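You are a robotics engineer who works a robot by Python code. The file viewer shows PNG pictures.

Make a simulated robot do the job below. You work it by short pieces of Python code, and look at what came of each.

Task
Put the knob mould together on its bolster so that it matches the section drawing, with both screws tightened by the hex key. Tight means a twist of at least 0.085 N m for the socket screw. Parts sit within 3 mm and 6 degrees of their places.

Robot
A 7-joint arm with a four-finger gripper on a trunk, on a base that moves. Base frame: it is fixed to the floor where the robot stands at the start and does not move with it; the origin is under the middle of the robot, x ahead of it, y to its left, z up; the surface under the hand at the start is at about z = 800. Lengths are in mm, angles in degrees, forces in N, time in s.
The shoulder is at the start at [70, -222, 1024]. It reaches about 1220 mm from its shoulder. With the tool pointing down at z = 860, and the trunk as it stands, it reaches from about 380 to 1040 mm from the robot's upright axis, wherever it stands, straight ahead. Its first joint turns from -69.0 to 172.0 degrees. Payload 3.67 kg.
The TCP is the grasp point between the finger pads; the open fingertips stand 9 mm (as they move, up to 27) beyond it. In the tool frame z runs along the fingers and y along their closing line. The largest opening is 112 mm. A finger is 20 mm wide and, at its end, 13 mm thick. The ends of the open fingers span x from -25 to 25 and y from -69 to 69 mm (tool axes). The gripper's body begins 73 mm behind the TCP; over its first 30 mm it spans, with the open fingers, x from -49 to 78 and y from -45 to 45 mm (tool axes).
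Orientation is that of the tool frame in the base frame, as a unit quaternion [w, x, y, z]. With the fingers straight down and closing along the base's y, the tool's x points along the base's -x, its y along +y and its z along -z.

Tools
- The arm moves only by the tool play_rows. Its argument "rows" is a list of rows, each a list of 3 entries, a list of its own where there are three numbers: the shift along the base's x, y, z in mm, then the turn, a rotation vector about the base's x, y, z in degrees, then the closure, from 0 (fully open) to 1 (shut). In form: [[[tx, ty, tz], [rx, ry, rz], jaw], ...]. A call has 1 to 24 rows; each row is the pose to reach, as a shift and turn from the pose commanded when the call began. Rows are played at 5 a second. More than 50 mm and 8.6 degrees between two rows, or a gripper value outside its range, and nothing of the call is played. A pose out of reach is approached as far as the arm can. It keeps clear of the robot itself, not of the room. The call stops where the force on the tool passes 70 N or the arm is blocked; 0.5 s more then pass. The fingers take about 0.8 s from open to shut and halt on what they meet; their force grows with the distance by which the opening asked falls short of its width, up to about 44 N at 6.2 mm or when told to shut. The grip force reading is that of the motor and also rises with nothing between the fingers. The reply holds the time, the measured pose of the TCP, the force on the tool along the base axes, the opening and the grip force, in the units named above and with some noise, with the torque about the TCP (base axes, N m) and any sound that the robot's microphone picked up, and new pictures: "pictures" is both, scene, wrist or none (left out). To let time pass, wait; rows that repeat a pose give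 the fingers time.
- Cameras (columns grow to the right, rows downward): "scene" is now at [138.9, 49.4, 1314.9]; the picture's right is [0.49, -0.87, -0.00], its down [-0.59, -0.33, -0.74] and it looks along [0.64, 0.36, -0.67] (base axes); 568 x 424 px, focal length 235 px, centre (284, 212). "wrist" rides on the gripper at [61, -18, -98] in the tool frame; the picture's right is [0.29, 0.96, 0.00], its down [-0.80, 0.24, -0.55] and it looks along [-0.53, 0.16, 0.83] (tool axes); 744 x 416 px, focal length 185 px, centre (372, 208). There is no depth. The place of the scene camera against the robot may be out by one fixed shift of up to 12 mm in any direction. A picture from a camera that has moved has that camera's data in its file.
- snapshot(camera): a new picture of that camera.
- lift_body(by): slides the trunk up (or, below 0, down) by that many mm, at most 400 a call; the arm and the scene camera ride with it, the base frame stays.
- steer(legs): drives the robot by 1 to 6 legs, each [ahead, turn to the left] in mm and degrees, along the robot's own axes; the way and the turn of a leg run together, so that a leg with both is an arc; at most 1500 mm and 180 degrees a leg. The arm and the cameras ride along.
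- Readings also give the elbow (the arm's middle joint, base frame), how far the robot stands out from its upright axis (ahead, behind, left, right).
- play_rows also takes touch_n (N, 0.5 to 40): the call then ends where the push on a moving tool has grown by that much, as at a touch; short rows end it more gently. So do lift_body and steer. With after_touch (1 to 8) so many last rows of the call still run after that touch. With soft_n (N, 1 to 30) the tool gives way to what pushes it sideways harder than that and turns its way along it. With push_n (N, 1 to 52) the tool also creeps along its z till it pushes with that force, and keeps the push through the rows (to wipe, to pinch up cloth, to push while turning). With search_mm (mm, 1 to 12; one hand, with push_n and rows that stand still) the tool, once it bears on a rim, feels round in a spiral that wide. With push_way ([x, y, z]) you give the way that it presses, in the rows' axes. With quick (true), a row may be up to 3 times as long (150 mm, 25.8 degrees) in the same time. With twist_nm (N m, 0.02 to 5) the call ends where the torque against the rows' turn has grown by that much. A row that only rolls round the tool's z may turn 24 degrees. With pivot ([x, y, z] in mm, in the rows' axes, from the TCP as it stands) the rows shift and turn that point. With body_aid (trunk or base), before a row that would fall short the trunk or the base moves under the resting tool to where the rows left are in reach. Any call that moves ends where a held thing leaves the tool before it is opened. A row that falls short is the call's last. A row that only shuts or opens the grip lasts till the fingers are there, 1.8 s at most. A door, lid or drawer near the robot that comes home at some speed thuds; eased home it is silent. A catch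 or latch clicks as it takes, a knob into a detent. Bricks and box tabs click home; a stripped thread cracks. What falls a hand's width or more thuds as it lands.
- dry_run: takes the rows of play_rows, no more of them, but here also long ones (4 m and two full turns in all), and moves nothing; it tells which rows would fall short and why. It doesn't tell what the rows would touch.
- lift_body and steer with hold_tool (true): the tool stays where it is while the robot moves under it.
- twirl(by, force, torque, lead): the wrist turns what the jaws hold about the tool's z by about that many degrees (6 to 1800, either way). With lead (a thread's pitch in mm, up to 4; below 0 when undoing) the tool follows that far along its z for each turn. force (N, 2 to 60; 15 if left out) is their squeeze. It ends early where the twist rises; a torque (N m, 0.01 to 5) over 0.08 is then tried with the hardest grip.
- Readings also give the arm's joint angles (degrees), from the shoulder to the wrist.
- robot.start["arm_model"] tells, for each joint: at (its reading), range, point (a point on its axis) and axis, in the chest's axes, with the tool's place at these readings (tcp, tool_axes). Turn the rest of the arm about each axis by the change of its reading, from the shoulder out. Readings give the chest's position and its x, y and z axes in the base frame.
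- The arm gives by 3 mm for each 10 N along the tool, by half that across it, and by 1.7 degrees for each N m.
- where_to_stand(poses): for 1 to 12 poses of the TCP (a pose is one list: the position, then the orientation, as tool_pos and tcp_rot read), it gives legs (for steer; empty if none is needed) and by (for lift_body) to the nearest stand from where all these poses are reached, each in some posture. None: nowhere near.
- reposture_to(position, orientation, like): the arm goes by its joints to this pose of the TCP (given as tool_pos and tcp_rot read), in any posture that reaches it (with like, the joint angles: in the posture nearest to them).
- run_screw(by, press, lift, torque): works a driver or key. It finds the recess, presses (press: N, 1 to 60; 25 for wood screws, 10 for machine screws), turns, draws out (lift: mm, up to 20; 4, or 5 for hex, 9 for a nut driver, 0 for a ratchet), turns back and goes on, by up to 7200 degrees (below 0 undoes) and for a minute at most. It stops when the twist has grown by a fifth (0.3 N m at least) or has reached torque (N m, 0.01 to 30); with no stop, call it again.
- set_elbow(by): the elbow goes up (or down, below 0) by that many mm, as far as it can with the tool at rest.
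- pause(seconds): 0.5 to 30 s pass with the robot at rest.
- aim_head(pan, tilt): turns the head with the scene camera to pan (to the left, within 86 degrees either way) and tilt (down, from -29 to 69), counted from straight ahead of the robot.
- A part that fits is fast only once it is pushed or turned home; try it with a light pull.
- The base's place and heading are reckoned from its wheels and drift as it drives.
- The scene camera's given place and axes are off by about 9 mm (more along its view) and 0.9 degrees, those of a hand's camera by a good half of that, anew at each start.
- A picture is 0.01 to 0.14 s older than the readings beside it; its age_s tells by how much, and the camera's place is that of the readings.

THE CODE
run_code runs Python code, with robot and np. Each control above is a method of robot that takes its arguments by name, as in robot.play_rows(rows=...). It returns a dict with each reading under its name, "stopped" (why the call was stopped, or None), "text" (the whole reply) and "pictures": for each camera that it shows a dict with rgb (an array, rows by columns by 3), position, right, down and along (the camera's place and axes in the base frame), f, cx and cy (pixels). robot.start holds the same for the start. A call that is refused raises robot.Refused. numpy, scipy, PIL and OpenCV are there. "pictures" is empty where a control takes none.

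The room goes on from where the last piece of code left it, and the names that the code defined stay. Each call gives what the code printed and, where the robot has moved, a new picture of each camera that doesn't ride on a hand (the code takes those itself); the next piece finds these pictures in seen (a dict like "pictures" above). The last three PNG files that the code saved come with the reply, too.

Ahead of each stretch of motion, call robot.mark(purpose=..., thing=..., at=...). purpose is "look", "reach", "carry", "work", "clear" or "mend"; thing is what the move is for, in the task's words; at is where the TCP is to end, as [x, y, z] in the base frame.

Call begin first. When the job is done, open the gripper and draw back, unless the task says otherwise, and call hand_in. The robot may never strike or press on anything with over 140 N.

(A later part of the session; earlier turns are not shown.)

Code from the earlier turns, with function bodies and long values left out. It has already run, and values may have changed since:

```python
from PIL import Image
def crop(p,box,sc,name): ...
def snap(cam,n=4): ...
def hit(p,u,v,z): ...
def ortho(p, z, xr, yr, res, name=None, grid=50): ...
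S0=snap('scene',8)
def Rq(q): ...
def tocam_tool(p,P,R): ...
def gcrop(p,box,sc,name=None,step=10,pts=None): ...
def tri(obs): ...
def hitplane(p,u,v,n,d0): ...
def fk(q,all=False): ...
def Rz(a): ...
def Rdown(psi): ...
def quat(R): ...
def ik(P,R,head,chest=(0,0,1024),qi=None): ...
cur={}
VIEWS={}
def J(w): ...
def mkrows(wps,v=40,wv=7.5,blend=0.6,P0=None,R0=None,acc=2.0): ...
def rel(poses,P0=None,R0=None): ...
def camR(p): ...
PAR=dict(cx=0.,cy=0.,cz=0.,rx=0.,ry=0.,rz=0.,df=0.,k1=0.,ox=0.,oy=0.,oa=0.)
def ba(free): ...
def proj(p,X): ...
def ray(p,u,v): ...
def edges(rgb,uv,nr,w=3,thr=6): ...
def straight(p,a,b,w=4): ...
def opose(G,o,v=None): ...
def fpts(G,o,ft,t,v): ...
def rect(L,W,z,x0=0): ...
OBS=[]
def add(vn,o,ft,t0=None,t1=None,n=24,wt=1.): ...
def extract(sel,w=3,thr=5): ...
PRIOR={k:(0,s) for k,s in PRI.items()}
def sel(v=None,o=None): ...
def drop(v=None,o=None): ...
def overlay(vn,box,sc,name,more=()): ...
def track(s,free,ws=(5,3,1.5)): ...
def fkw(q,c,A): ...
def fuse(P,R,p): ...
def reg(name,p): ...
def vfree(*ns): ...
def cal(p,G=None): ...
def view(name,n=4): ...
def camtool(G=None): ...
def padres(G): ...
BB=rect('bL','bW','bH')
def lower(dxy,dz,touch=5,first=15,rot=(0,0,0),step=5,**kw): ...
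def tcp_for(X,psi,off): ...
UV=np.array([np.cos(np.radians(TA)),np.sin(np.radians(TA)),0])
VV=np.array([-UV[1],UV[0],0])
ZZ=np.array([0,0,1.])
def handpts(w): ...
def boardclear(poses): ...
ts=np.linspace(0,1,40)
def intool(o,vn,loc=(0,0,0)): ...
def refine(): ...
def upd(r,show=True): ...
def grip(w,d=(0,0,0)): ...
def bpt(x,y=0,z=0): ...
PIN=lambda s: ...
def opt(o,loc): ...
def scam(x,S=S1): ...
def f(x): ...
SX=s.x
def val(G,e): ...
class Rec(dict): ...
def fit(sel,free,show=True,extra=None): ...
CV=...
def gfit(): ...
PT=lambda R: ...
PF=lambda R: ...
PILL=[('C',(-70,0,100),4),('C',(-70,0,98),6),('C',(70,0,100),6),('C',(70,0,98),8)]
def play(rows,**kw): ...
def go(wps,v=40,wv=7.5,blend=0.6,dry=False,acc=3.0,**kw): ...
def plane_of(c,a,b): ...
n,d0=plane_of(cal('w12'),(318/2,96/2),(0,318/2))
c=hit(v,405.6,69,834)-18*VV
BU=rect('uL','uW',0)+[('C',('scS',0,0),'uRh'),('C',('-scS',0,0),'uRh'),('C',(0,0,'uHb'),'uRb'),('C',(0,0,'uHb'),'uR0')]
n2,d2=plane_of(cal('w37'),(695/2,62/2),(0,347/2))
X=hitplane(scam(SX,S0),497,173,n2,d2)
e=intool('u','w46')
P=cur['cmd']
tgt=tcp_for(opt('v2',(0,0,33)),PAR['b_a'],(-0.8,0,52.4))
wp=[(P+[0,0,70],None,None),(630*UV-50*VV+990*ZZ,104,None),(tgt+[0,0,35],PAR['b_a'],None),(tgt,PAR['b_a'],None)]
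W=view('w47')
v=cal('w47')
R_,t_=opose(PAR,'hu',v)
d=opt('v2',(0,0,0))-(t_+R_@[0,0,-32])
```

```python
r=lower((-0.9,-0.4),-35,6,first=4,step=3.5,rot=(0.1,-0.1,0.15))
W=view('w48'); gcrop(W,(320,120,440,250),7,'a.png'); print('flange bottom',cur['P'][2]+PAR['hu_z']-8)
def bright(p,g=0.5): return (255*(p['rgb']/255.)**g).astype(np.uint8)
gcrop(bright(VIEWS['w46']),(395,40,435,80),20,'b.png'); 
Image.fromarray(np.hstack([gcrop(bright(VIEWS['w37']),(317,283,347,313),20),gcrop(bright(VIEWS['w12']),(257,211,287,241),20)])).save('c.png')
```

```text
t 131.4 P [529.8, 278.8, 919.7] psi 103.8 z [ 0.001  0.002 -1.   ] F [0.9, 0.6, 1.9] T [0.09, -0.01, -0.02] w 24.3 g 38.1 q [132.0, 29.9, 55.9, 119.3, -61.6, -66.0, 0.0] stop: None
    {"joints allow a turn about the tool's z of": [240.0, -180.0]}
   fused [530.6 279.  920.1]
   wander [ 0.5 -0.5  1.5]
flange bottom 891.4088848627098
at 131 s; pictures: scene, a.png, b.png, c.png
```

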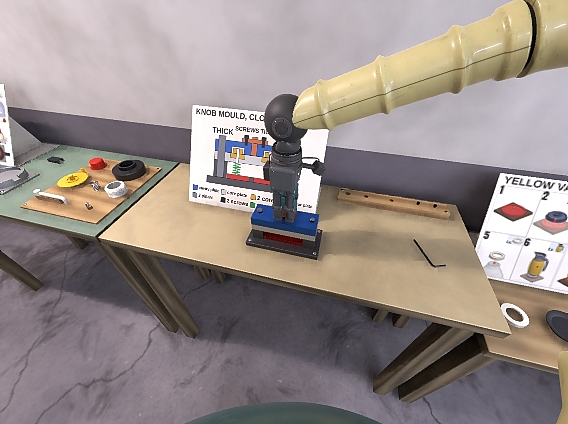

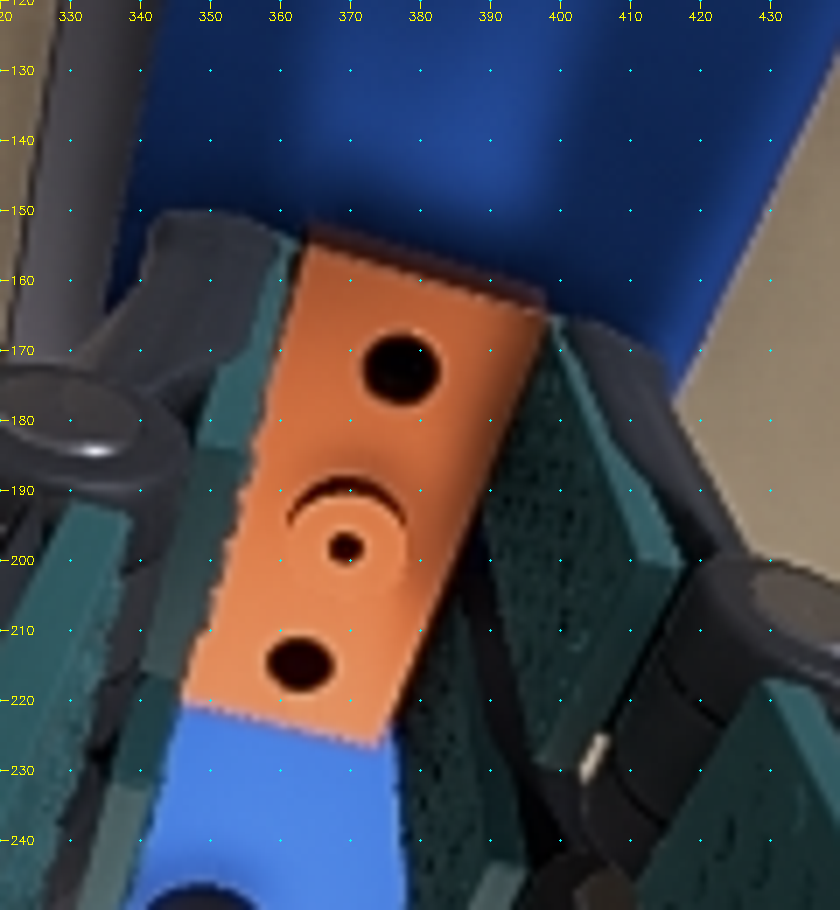

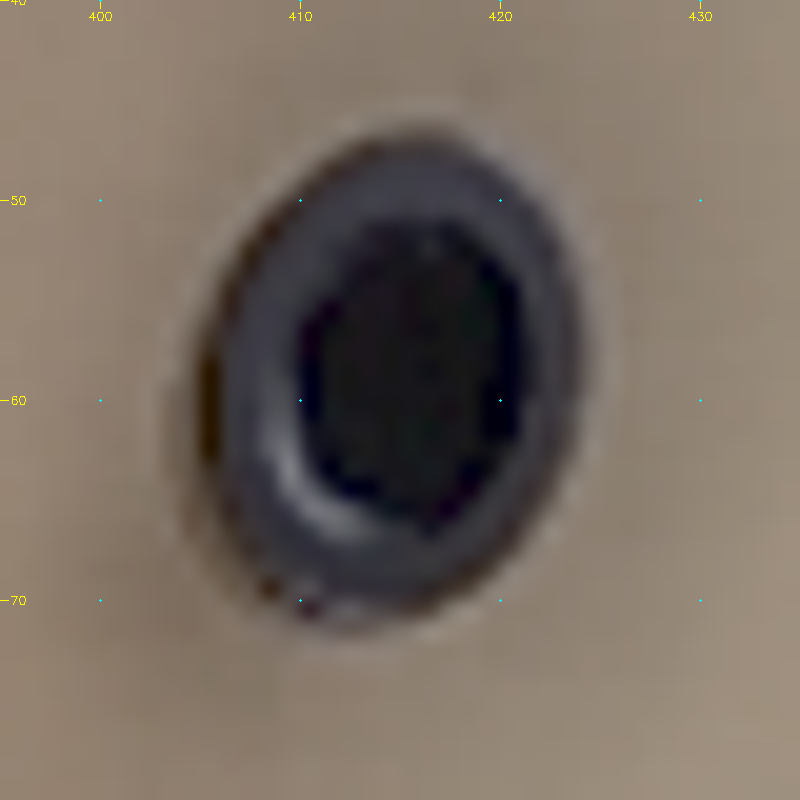

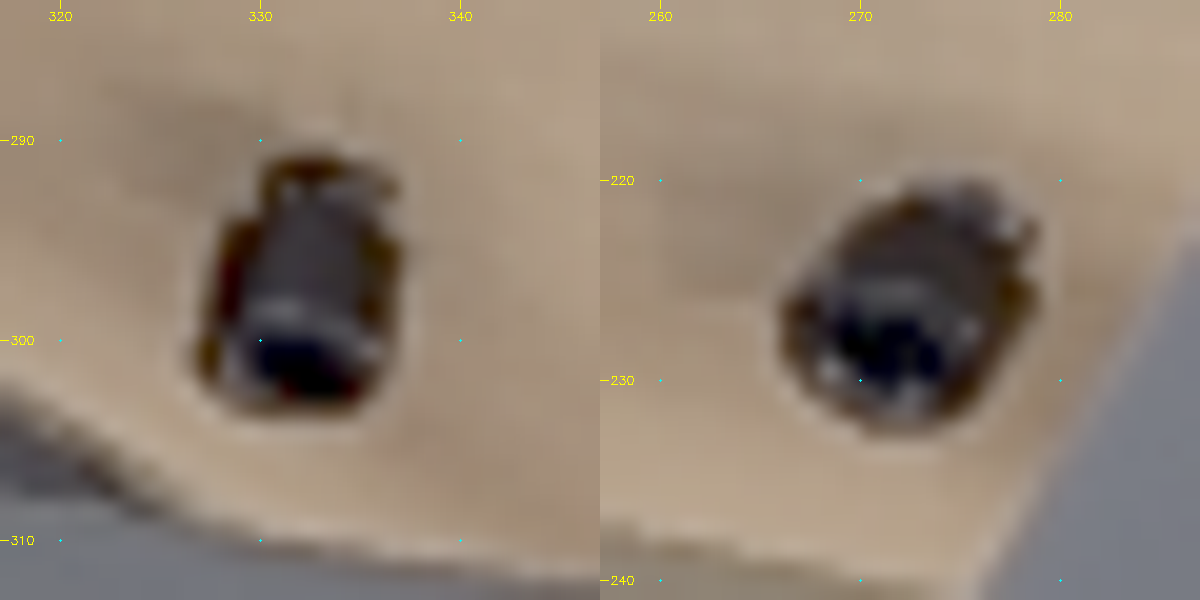

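```python
a=hit(cal('w46'),415,58.5,838.5); b=hitplane(cal('w37'),331.8,301,UV,813.3); b2=hitplane(cal('w12'),271.3,228.6,UV,813.3); print(a,a@UV,a@VV,b,b2,b@VV)
PAR.update(n1_x=a[0],n1_y=a[1],n1_z=38.5,n1_a=104,n2_x=b[0],n2_y=b[1],n2_z=38.5,n2_a=104,nR=5.)
P=cur['cmd']; robot.mark(purpose='clear',thing='sprue bush',at=[P[0],P[1],960])
grip(34,(0,0,0.8)); W=view('w49'); P=cur['cmd']
PAR.update(u2_x=PAR['v2_x'],u2_y=PAR['v2_y'],u2_z=100,u2_a=103.95)
add('w49','v2',CV[0],.68,.97); add('w49','v2',CV[1]); add('w49','v2',CV[2],.03,.32); add('w49','b',PILL[0]); add('w49','b',PILL[2]); add('w49','v2',CV[3],.3,.7)
for i in (0,2,3,4,5,6,7): add('w49','u2',BU[i])
track(sel('w49'),vfree('w49')+['u2_x','u2_y','u2_z','u2_a'],(3,2,1.5))
tgt=tcp_for([a[0],a[1],862],104,(16,0,0))
wp=[((P[0],P[1],965),None,None),(640*UV-60*VV+955*ZZ,104,J(28)),(tgt+[0,0,65],104,J(26)),(tgt,104,J(26))]
robot.mark(purpose='reach',thing='screw',at=tgt.tolist())
go(wp,blend=.6)
W=view('w50',8); print('elbow',cur['r']['elbow'])
SCW=[('C',(0,0,-0.3),'nR'),('C',(0,0,-6),'nR'),('C',(0,0,0),2.9)]
add('w50','n1',SCW[0],-.2,.3); add('w50','n1',SCW[1],.3,.8); add('w46','n1',SCW[0],.1,.6); add('w46','n1',SCW[1],.6,1.1); add('w50','n2',SCW[0],.1,.6);add('w50','n2',SCW[1],.6,1.1); add('w37','n2',SCW[0],-.25,.15); add('w12','n2',SCW[0],.4,.9)
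track(sel(o=['n1','n2']),['n1_x','n1_y','n1_z','n2_x','n2_y','n2_z','nR']+vfree('w50'),(3,2,1.5)); e=intool('n1','w50'); print(e)
crop(W,(0,0,744,416),2,'a.png'); overlay('w50',(340,60,440,200),7,'b.png')
```

```text
[846.50442943 -32.08231465 838.5       ] 814.1722410887849 -233.92859123183777 [845.85930756 -33.10883234 833.34882061] [857.73861201 -81.25498907 833.13698513] -234.77068164956734
t 132.0 P [529.3, 280.0, 920.5] psi 103.8 z [ 0.001  0.002 -1.   ] F [-0.5, 0.0, -0.3] T [0.01, -0.02, -0.01] w 33.5 g 0.0 q [132.1, 29.9, 55.9, 119.3, -61.6, -65.9, 0.1] stop: None
    {"joints allow a turn about the tool's z of": [240.0, -180.0]}
   fused [529.8 280.  920.8]
   wander [-0.3  0.6  1.3]
vw49_x=0.17(0.08) vw49_y=0.44(0.07) vw49_z=-0.22(0.11) u2_x=530.54(0.12) u2_y=280.96(0.19) u2_z=99.40(0.32) u2_a=103.69(0.19) | mad 0.13
t 136.0 P [842.0, -17.3, 862.1] psi 104.2 z [-0.001 -0.007 -1.   ] F [0.1, -0.8, 0.8] T [0.0, 0.02, -0.01] w 28.0 g 0.1 q [132.0, 61.7, 41.9, 102.7, -73.8, -77.3, -41.6] stop: None
    {"joints allow a turn about the tool's z of": [300.0, -130.0]}
   fused [842.7 -17.1 862.7]
   wander [ 0.1 -0.6  0.7]
   err [ 0.09 -0.59  0.69] [-0.35  0.02  0.21]
elbow [598.9, -420.4, 1182.5]
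n1_x=845.84(0.08) n1_y=-32.56(0.09) n1_z=34.20(0.49) n2_x=846.84(0.13) n2_y=-34.28(0.20) n2_z=39.10(0.16) nR=4.67(0.04) vw50_x=-0.36(0.17) vw50_y=-0.07(0.26) vw50_z=0.16(0.53) | mad 0.20
[15.56  0.35 28.57]
at 136 s; pictures: scene, a.png, b.png
```

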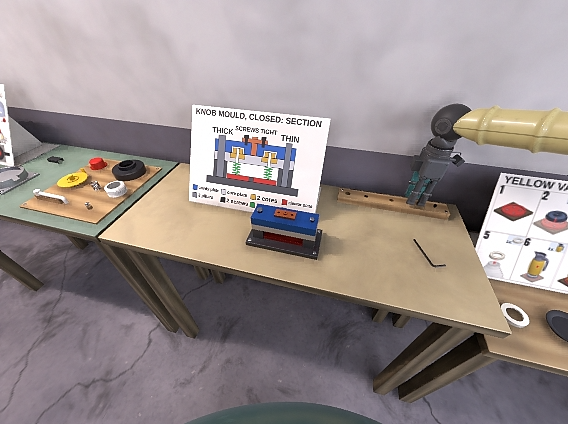

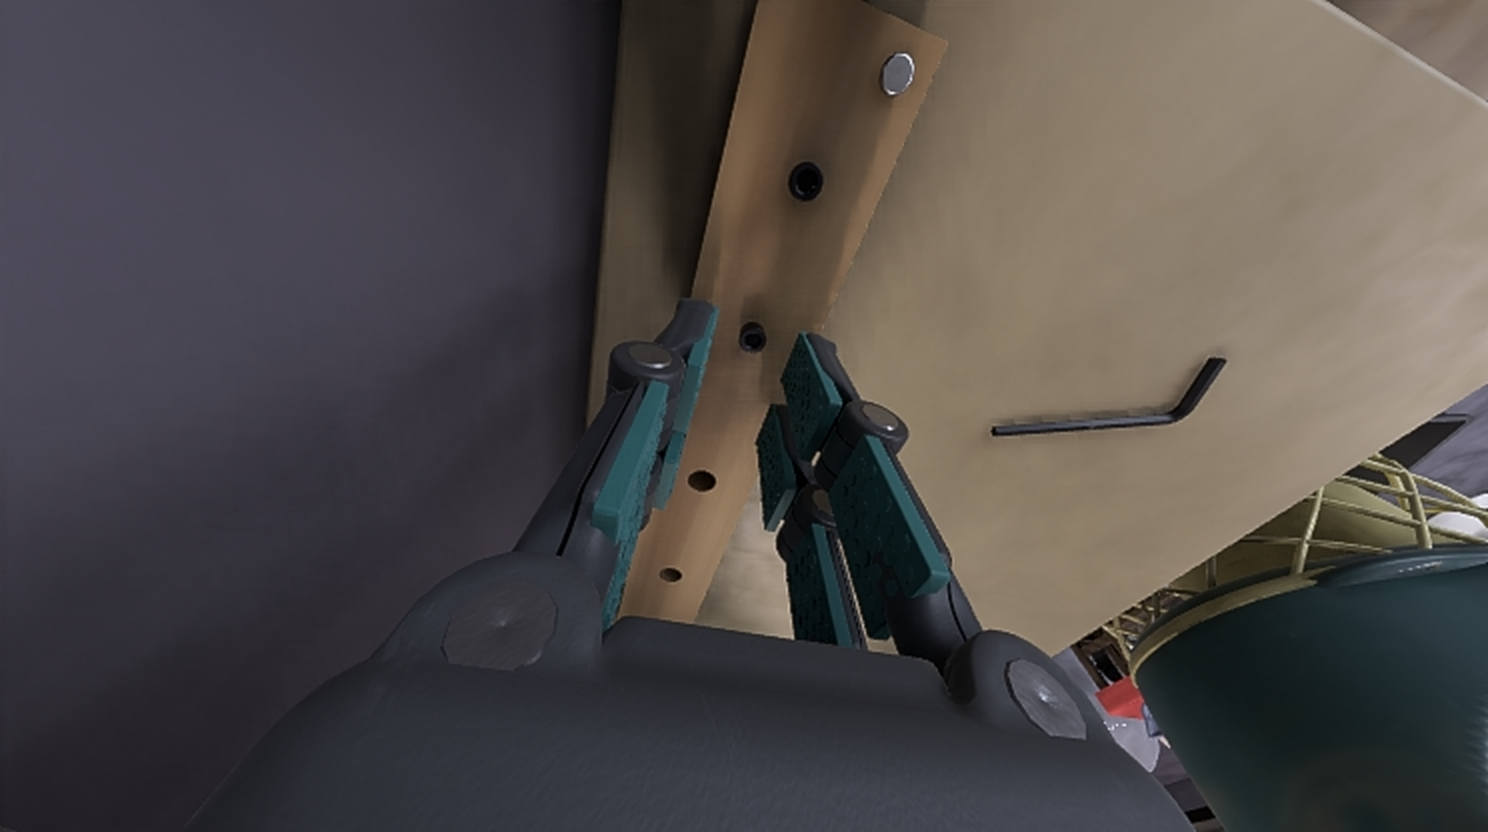

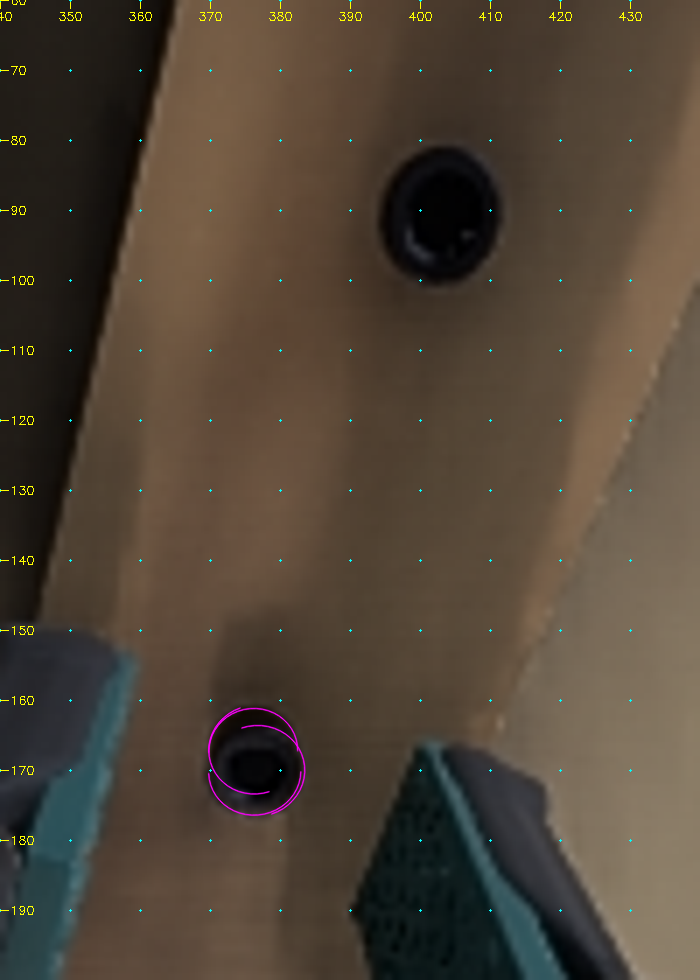

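```python
drop(o='n2'); c=hit(cal('w50'),403,90.5,834); PAR.update(n2_x=c[0],n2_y=c[1],n2_z=34)
add('w37','n1',SCW[0],-.25,.15); add('w50','n2',SCW[0],.05,.55);add('w50','n2',SCW[1],.6,.9); add('w12','n2',SCW[0],.4,.9)
PAR.update(rk_x=PAR['u_x'],rk_y=PAR['u_y'],rk_z=26,rk_a=103.9,rkR0=6.5,rkR1=6.5,rkR2=8.5,rk1=80,rk2=140)
RK=[('C',(0,0,0),'rkR0'),('C',('rk1',0,0),'rkR1'),('C',('rk2',0,0),'rkR2')]
add('w50','rk',RK[0]); add('w50','rk',RK[1]); add('w46','rk',RK[1]); add('w46','rk',RK[2]); add('w24','rk',RK[2]); add('w32','rk',RK[2])
for i in (4,5,6,7,8): add('w32','cv',CV[i])
for i in (3,4,6,7): add('w37','cv',CV[i])
track(sel(['w32','w37'],'cv'),vfree('w32','w37'),(3,1.5))
track(sel(o=['n1','n2','rk','u']),['n1_x','n1_y','n1_z','n2_x','n2_y','n2_z','nR','rk_x','rk_y','rk_z','rk_a','rkR0','rkR1','rkR2','rk1','rk2','u_z','u_x','u_y']+vfree('w50','w46'),(3,2,1.5)); e=intool('n1','w50'); print(e)
overlay('w50',(340,60,440,200),7,'b.png'); gcrop(bright(W,.45),(356,150,396,190),20,'a.png')
Wt=camtool(); print([hitplane(Wt,u,v,[0,1,0],14).round(1) for u,v in ((401,166.5),(390,190))])
```

```text
vw32_x=-0.63(0.13) vw32_y=0.16(0.24) vw32_z=-0.08(0.28) vw37_x=-0.54(0.26) vw37_y=-0.18(0.31) vw37_z=-0.06(0.28) | mad 0.09
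n1_x=845.84(0.11) n1_y=-32.73(0.13) n1_z=33.45(0.15) n2_x=857.79(0.15) n2_y=-81.24(0.13) n2_z=33.61(0.21) nR=4.69(0.03) rk_x=826.53(0.21) rk_y=45.21(0.28) rk_z=23.71(0.11) rk_a=104.00(0.10) rkR0=6.76(0.12) rkR1=6.67(0.10) rkR2=8.68(0.09) rk1=80.12(0.29) rk2=139.99(0.30) u_z=35.24(0.18) u_x=826.43(0.04) u_y=45.15(0.05) vw50_x=-0.16(0.15) vw50_y=-0.46(0.13) vw50_z=0.24(0.28) vw46_x=0.36(0.08) vw46_y=-0.15(0.13) vw46_z=0.17(0.21) | mad 0.12
[15.31  0.49 29.4 ]
[array([25.6, 14. , 21.3]), array([ 5.3, 14. , 25. ])]
at 136 s; pictures: b.png, a.png
```

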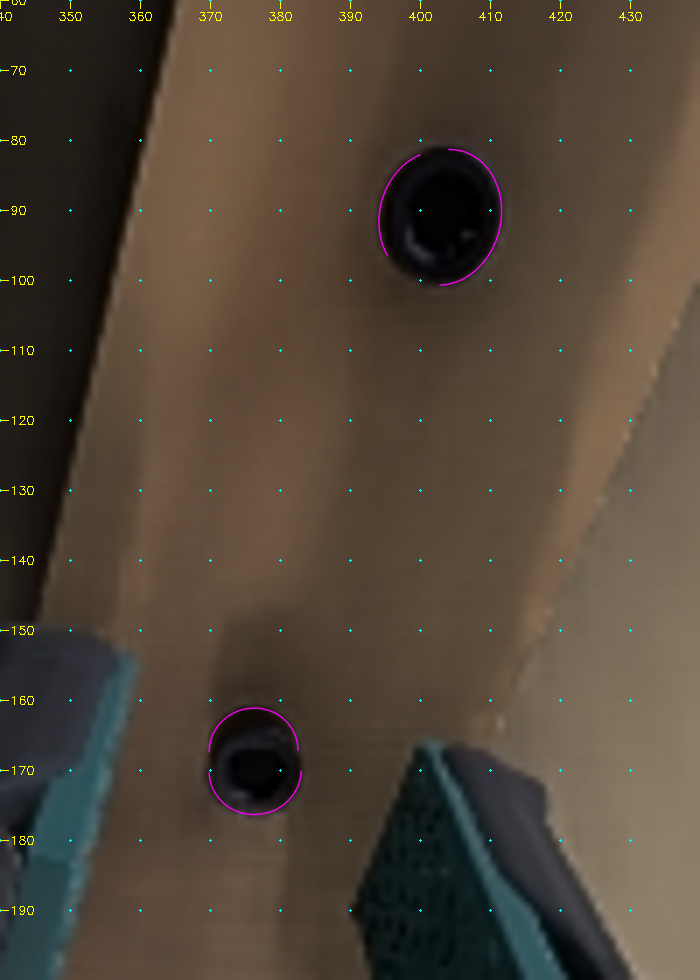

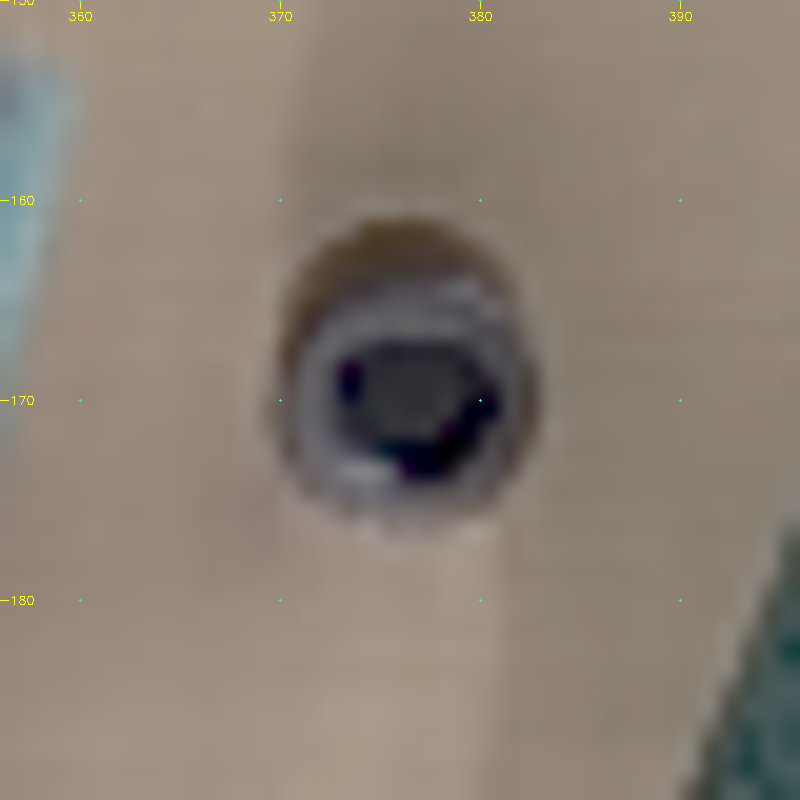

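```python
play([[[-0.2,-0.2,-4],[0,0,0],J(22)],[[-0.3,-0.3,-7.5],[0,0,0],J(18)],[[-0.3,-0.3,-7.5],[0,0,0],J(0)]])
W=view('w51',8)
add('w51','n2',SCW[0],.05,.55);add('w51','n2',SCW[1],.6,.9); track(sel('w51'),vfree('w51'),(3,1.5)); e=intool('n1','w51'); print(e)
gcrop(bright(W,.6),(346,140,406,200),14,'a.png',pts=[proj(cal('w51'),fpts(PAR,'n1',f,ts,cal('w51'))) for f in SCW[:2]]); gcrop(bright(W,.6),(346,140,406,200),14,'b.png')
```

```text
t 137.2 P [841.4, -17.8, 855.7] psi 104.3 z [-0.002 -0.003 -1.   ] F [0.1, 0.2, -1.2] T [-0.01, 0.03, -0.01] w 10.2 g 43.4 q [131.6, 61.7, 41.5, 102.8, -74.0, -76.5, -41.5] stop: None
    {"joints allow a turn about the tool's z of": [310.0, -130.0]}
   fused [842.2 -17.4 855.5]
   wander [-0.1 -0.5  1. ]
vw51_x=0.46(0.13) vw51_y=-0.05(0.10) vw51_z=0.19(0.52) | mad 0.23
[15.54  0.62 22.14]
at 137 s; pictures: scene, a.png, b.png
```

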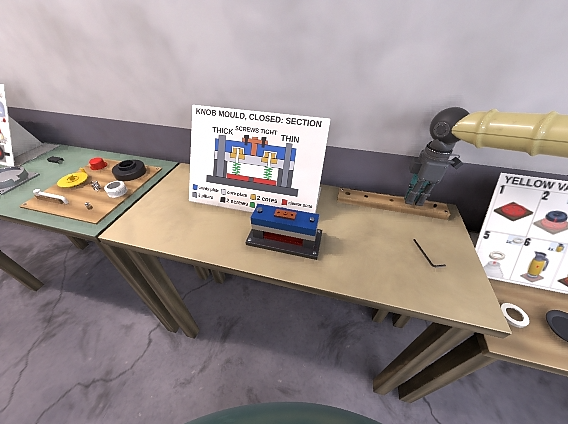

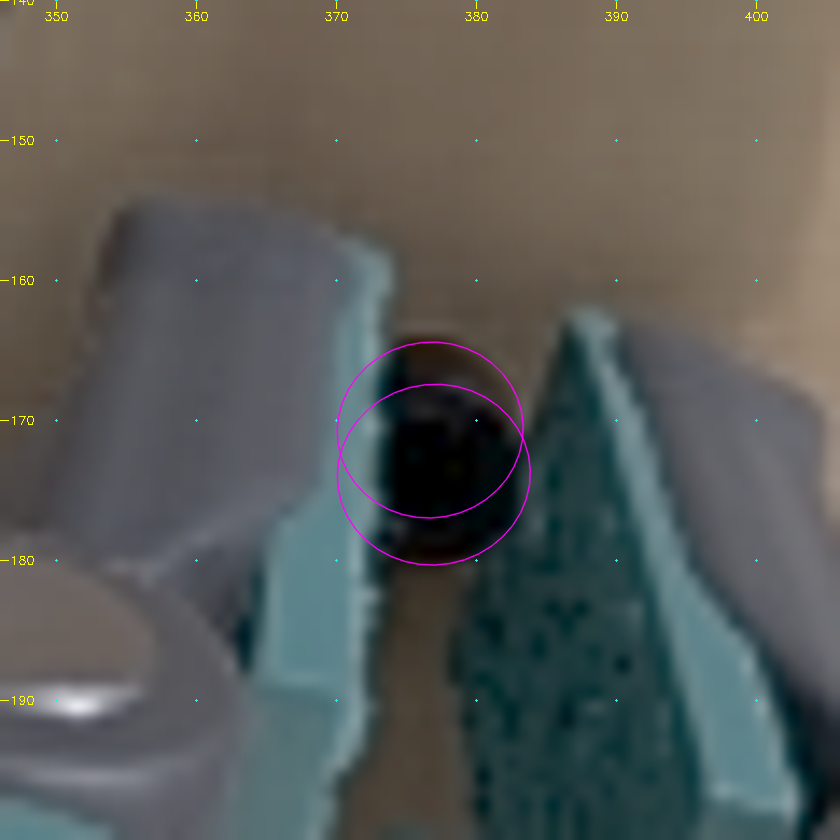

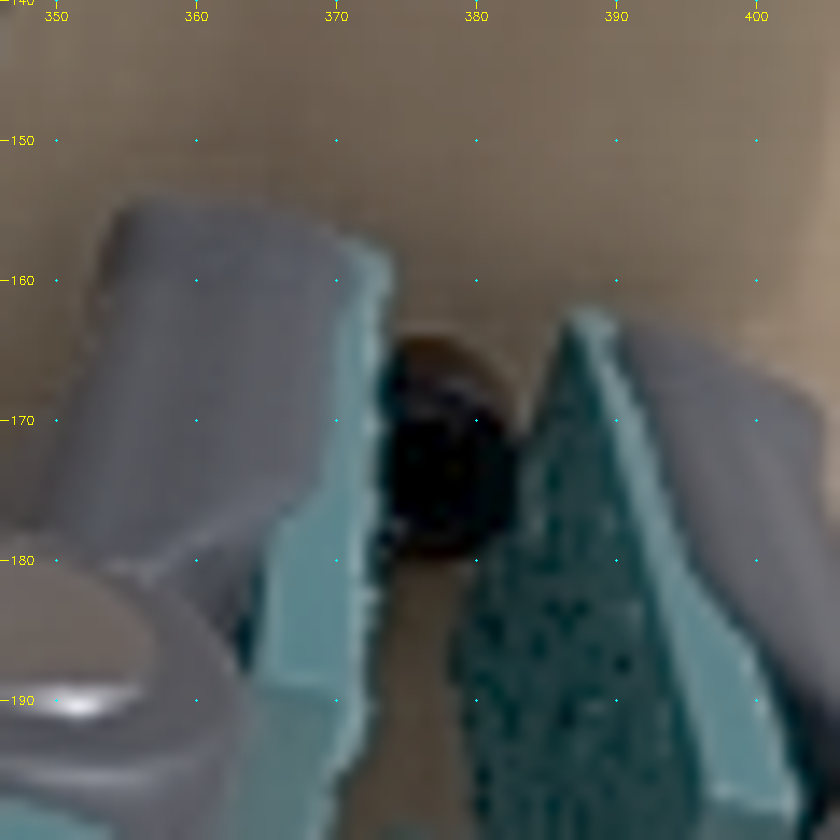

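```python
PAR['u2_z']=100
P=cur['cmd']; tgt=tcp_for(opt('u2',(18,0,6)),224,(15.6,0,42))
robot.mark(purpose='carry',thing='screw',at=(tgt-[0,0,14]).tolist())
wp=[(P+[0,0,55],None,None),(630*UV-20*VV+985*ZZ,175,None),(tgt+[0,0,32],224,None),(tgt,224,None)]
print(boardclear(mkrows(wp,v=10,wv=2))); go(wp,dry=True,wv=8.2)
go(wp,blend=0.6,wv=8.2)
W=view('w52',8)
PAR.update(hn_x=-15.6,hn_y=0,hn_z=-22.1,hn_a=0,hn_p=0,hn_q=0)
v=cal('w52'); SHK=[('C',(0,0,-19.5),2.9)]
crop(W,(0,0,744,416),2,'a.png')
gcrop(bright(W,.7),(290,70,480,250),5,'b.png',pts=[proj(v,fpts(PAR,o,f,ts,v)) for o,F in (('v2',CV[:4]),('u2',BU),('b',PILL[::2]),('hn',SCW[:2]+SHK)) for f in F]); gcrop(bright(W,.6),(346,130,406,190),14,'c.png')
```

```text
82.9
20 every row is in reach
t 141.6 P [513.4, 286.7, 947.5] psi -135.8 z [-0.002 -0.001 -1.   ] F [-0.1, 1.1, 0.9] T [-0.02, 0.03, 0.02] w 10.2 g 43.9 q [125.3, 32.7, 67.8, 118.8, -64.4, -75.6, -115.4] stop: None
    {"joints allow a turn about the tool's z of": [330.0, -60.0]}
   fused [513.  287.2 948.3]
   wander [-2.1 -0.4  0.1]
   err [-2.06 -0.4   0.13] [-0.12  0.11  0.07]
at 142 s; pictures: scene, a.png, b.png, c.png
```

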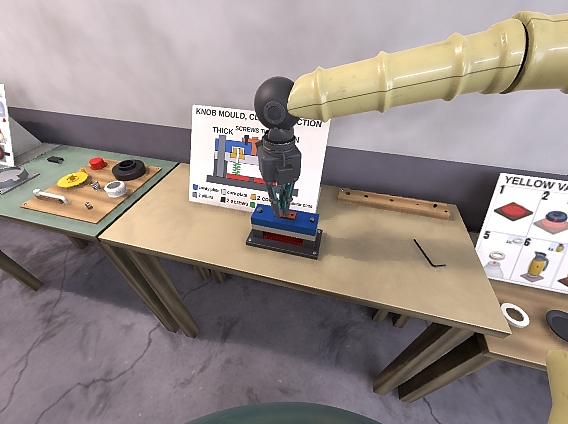

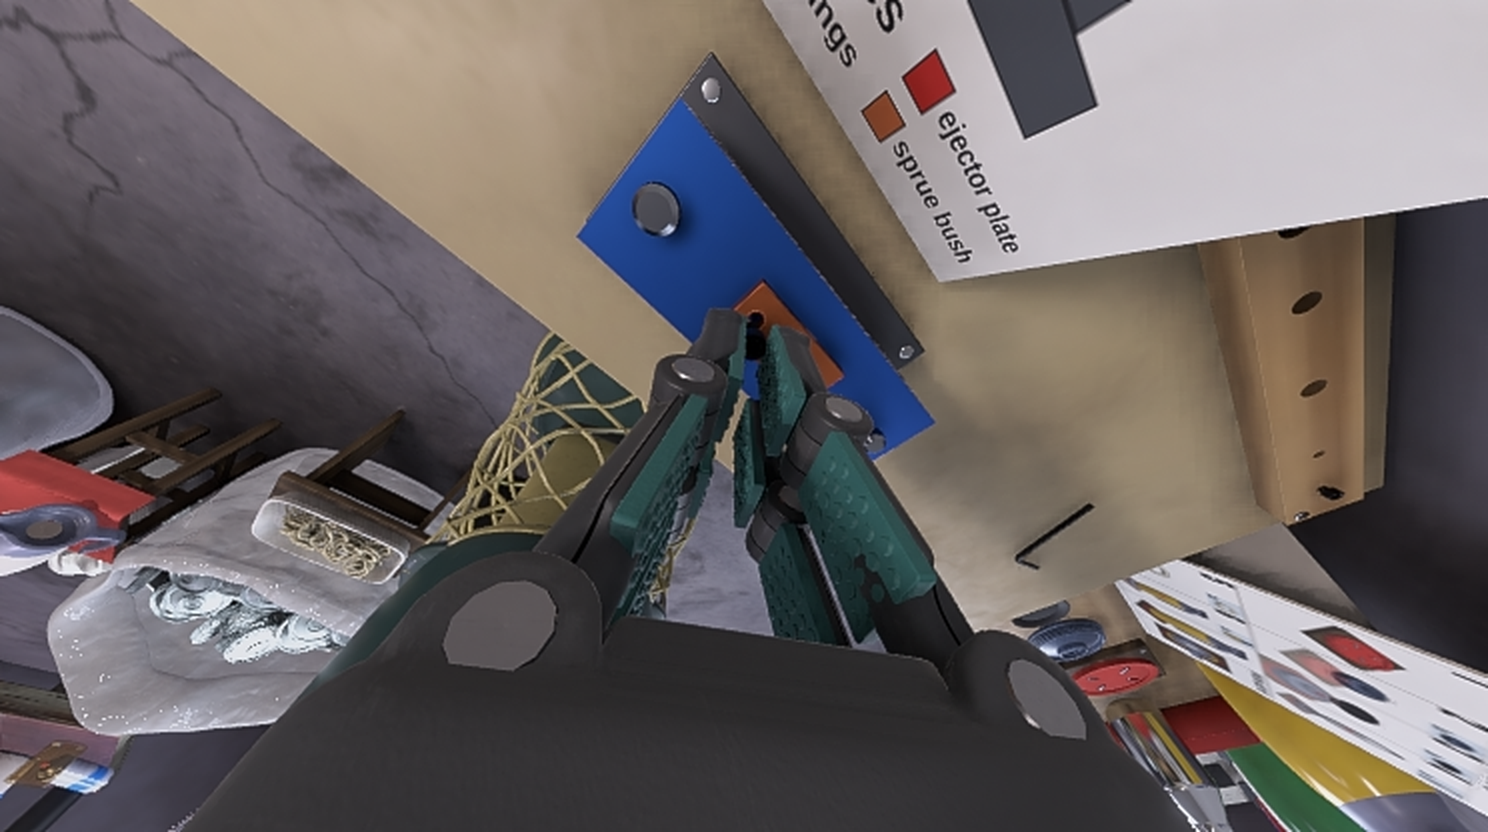

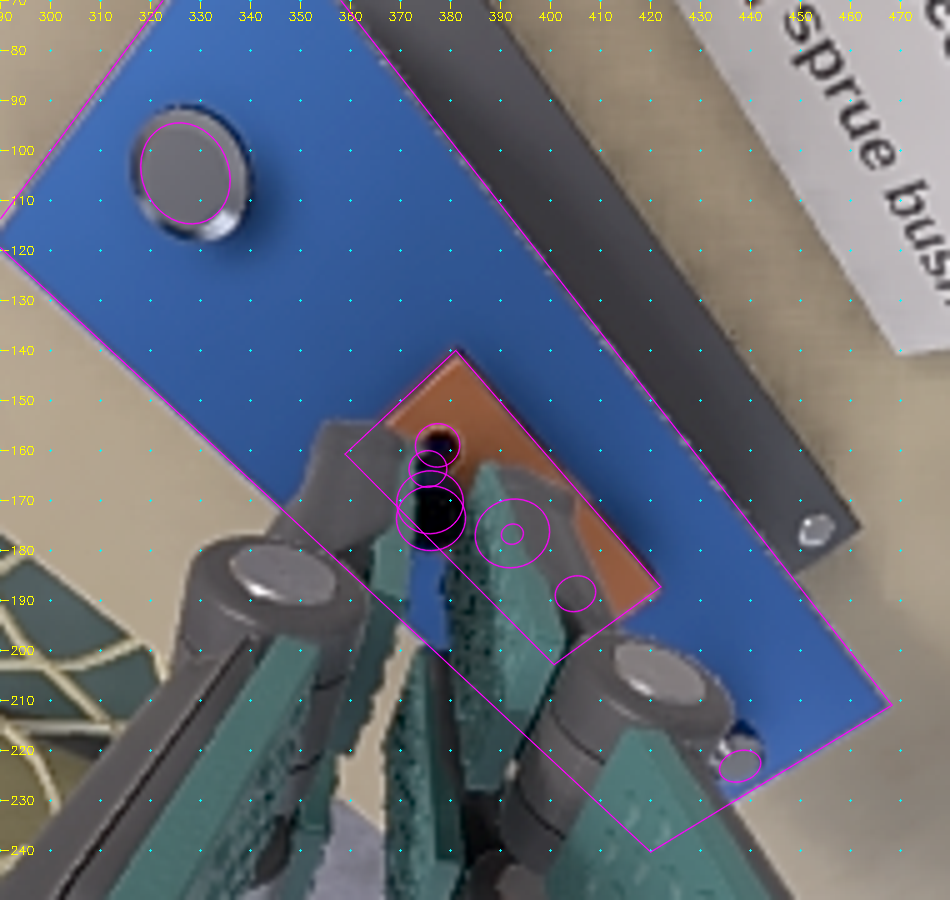

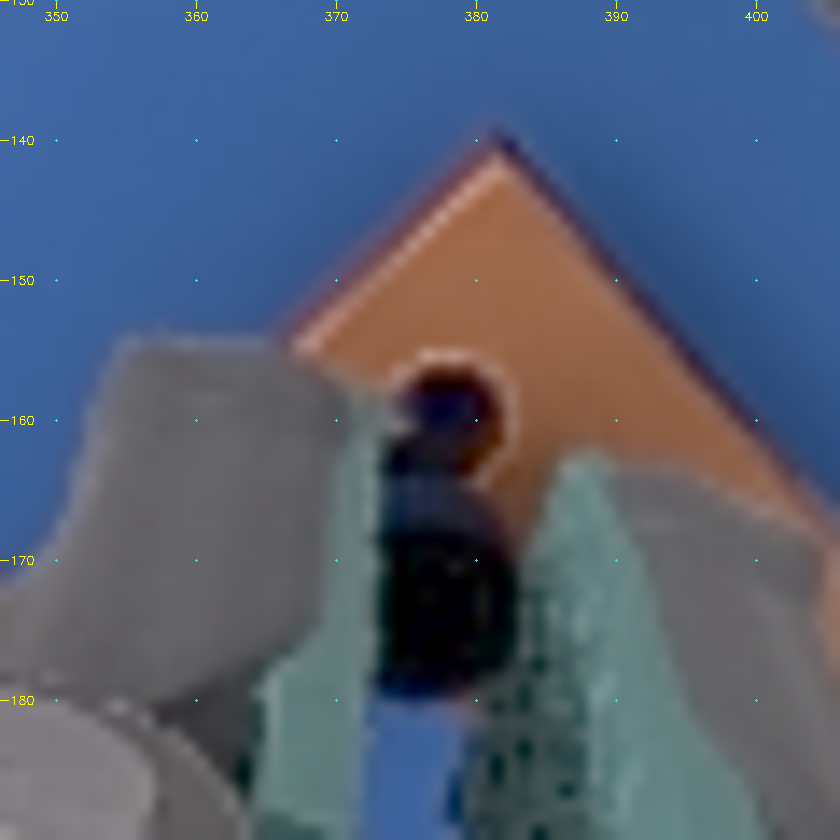

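```python
add('w52','v2',CV[0],.03,.38); add('w52','v2',CV[2]); add('w52','v2',CV[3]); add('w52','b',PILL[2]); add('w52','b',BB[2]); add('w52','u2',BU[2]); add('w52','u2',BU[4],.6,.95)
track(sel('w52'),vfree('w52'),(3,1.5))
v=cal('w52'); R_,t_=opose(PAR,'hn',v); d=opt('u2',(18,0,-8))-(t_+R_@[0,0,-20]); print(d)
r=lower(d[:2]+0.5*cur['wander'][:2],d[2]-2.5,3,first=3,step=2.5)
W=view('w53',8); v=cal('w53'); print('tip z',cur['P'][2]-42.1)
gcrop(bright(W,.6),(346,130,406,190),14,'c.png')
```

```text
vw52_x=-0.21(0.10) vw52_y=1.05(0.10) vw52_z=-0.95(0.24) | mad 0.19
[  2.46527267  -0.56621098 -13.00616682]
t 143.2 P [517.8, 287.1, 940.1] psi -136.0 z [-0.001 -0.003 -1.   ] F [-0.7, 0.2, 0.7] T [-0.01, -0.01, -0.02] w 10.2 g 43.5 q [124.4, 32.9, 67.7, 118.9, -65.4, -75.4, -115.3] stop: stopped in row 5: the force on the tool changed by as much as was asked; the commanded pose now lies on the row's line, as far along as the tool got
    {"joints allow a turn about the tool's z of": [340.0, -60.0]}
   fused [517.1 286.9 940.5]
   wander [0.7 0.1 0. ]
tip z 898.406054646731
at 143 s; pictures: scene, c.png
```

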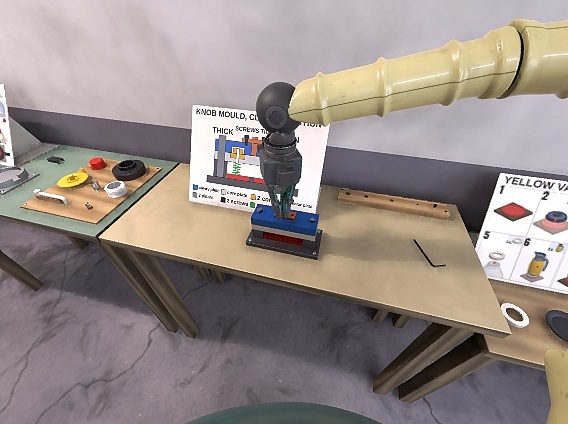

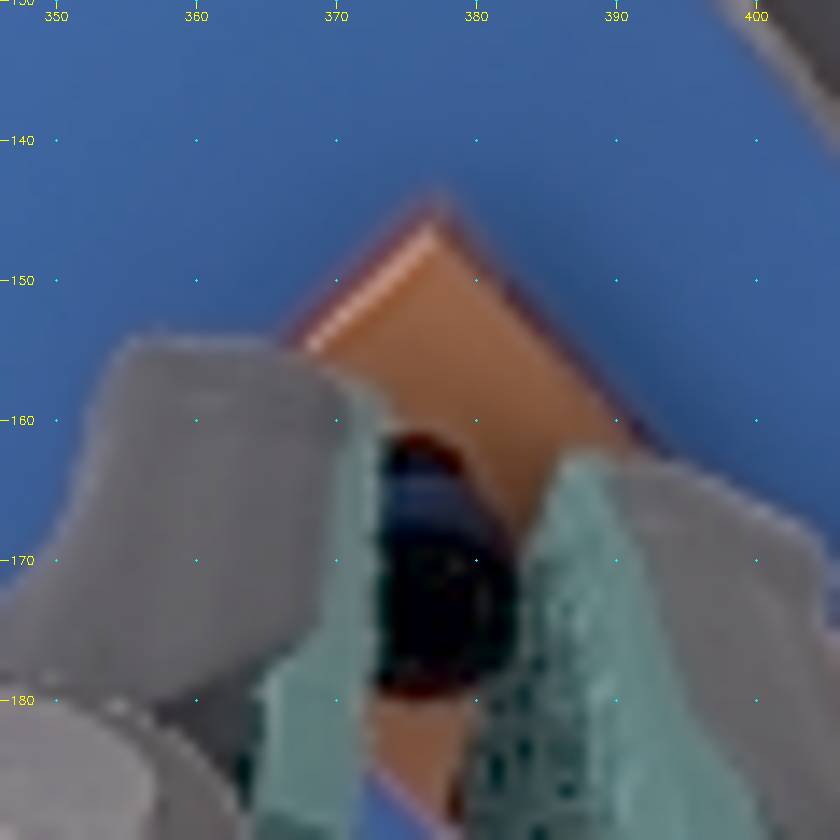

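```python
def like(src,dst,objs=None):
    for b in sel(src,objs): OBS.append(dict(v=dst,o=b['o'],ft=b['ft'],t0=b['t0'],wt=b['wt']))
like('w52','w53'); track(sel('w53'),vfree('w53'),(3,1.5))
v=cal('w53'); R_,t_=opose(PAR,'hn',v); d=opt('u2',(18,0,0))-(t_+R_@[0,0,-20]); print(d)
gcrop(bright(W,.6),(356,145,396,185),20,'c.png',pts=[proj(v,fpts(PAR,o,f,ts,v)) for o,F in (('u2',BU),('hn',SCW[:2]+SHK)) for f in F])
```

```text
vw53_x=-0.71(0.12) vw53_y=0.77(0.09) vw53_z=-1.07(0.26) | mad 0.20
[-1.20624131  0.09336826  2.88816218]
at 143 s; pictures: c.png
```

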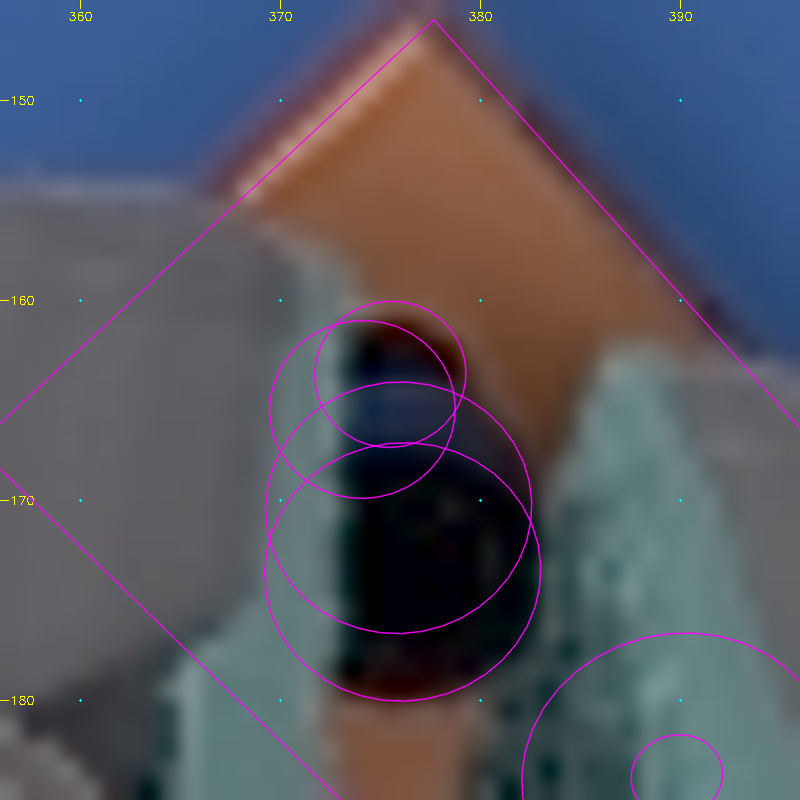

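```python
rows=[[[-1.0,0.1,z],[0,0,0],1.0] for z in (0,-1,-3,-5,-7,-9,-10.5)]
r=play(rows,touch_n=4)
W=view('w54',8); like('w52','w54'); track(sel('w54'),vfree('w54'),(3,1.5))
v=cal('w54'); R_,t_=opose(PAR,'hn',v); print('head top rel. hole',t_-opt('u2',(18,0,0)))
gcrop(bright(W,.6),(346,130,406,190),14,'c.png',pts=[proj(v,fpts(PAR,'hn',f,ts,v)) for f in SCW[:2]])
```

```text
t 145.2 P [515.3, 285.2, 932.3] psi -135.8 z [-0.002 -0.001 -1.   ] F [-0.4, 0.3, 1.0] T [0.0, -0.01, 0.02] w 10.2 g 43.8 q [124.1, 32.7, 67.2, 119.3, -65.9, -74.6, -114.9] stop: stopped in row 7: the force on the tool changed by as much as was asked; the commanded pose now lies on the row's line, as far along as the tool got
    {"joints allow a turn about the tool's z of": [340.0, -60.0]}
   fused [515.1 285.9 932. ]
   wander [-0.3 -1.   0. ]
vw54_x=-0.53(0.10) vw54_y=1.33(0.08) vw54_z=-0.23(0.22) | mad 0.19
head top rel. hole [-0.59548464 -0.37348723  9.44494738]
at 145 s; pictures: scene, c.png
```

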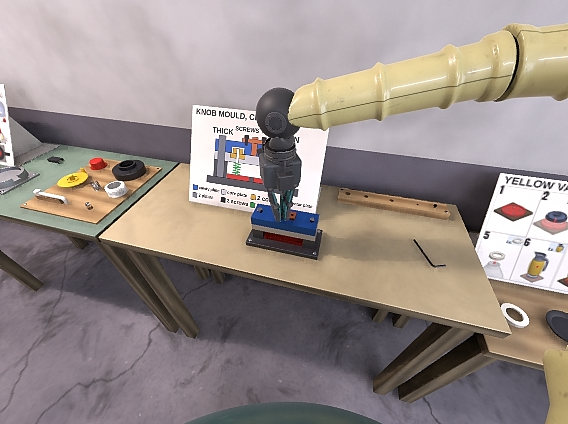

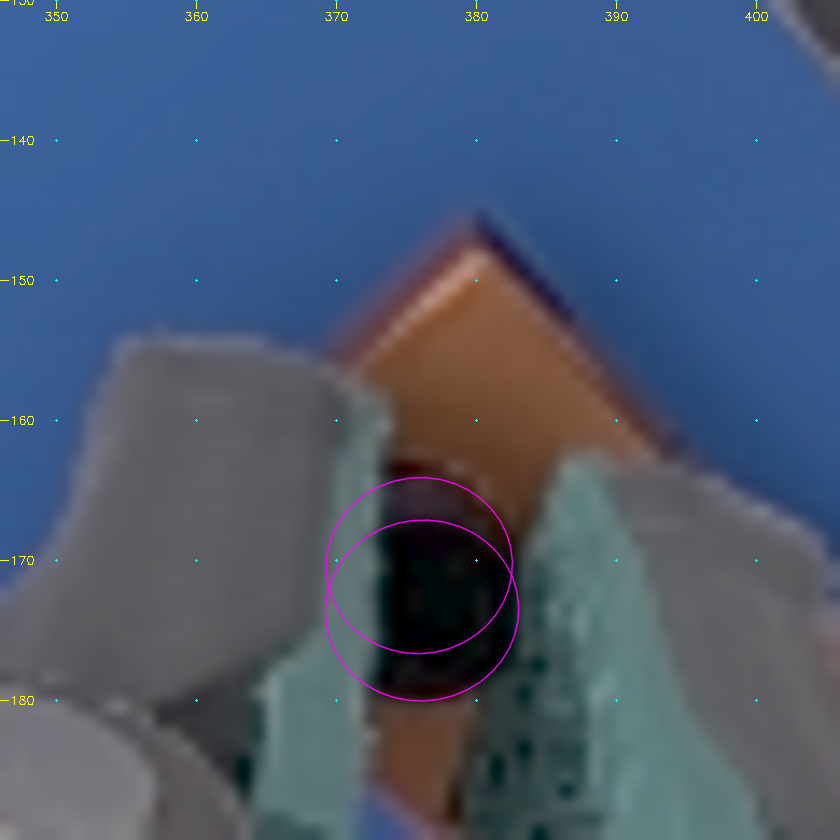

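```python
piv=(cur['R']@np.array([15.6,0,30])).tolist()
rows=[[[0.1,-0.3,0],[0,0,-8.5*k],1.0] for k in range(1,25)]
robot.mark(purpose='work',thing='screw',at=tcp_for(opt('u2',(18,0,9)),20,(15.6,0,22)).tolist())
r=play(rows,pivot=piv,push_n=3,twist_nm=0.25); print(r['text'])
W=view('w55',8); v=cal('w55')
gcrop(bright(W,.7),(290,70,480,250),5,'b.png',pts=[proj(v,fpts(PAR,o,f,ts,v)) for o,F in (('v2',CV[:4]),('u2',BU),('b',PILL[::2]),('hn',SCW[:2])) for f in F]); gcrop(bright(W,.6),(346,130,406,190),14,'c.png')
```

```text
t 150.4 P [542.2, 303.0, 932.5] psi 19.8 z [ 0.005  0.005 -1.   ] F [3.7, -0.8, 1.2] T [0.04, 0.05, 0.01] w 10.2 g 44.0 q [153.0, 5.0, 27.8, 115.6, -23.8, -44.2, 52.6] stop: None
    {"joints allow a turn about the tool's z of": [90.0, -260.0]}
   fused [541.5 302.6 932.3]
   wander [0. 0. 0.]
time: 150.4
tool_pos: [542.2, 303.0, 932.5]
tcp_rot: [0.003, -0.172, 0.985, 0.002]
wrist_force: [3.7, -0.8, 1.2]
torque: [0.04, 0.05, 0.01]
grip_width: 10.2
grasp_force: 44.0
joint angles: [153.0, 5.0, 27.8, 115.6, -23.8, -44.2, 52.6]
elbow: [416.8, -38.2, 1471.4]
joints allow a turn about the tool's z of: [90.0, -260.0]
trunk travel left (down, up): [-473.0, 367.0]
robot x, y, heading: [-4.0, 1.2, 31.6]
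stands out: [688.0, 280.0, 300.0, 333.0]
chest position: [1.6, 0.1, 1024.4]
chest axes: [[0.8509, 0.5252, 0.0], [-0.5252, 0.8509, 0.0003], [0.0001, -0.0003, 1.0]]
head pan, tilt: [-3.0, 42.4]
at 150 s; pictures: scene, b.png, c.png
```

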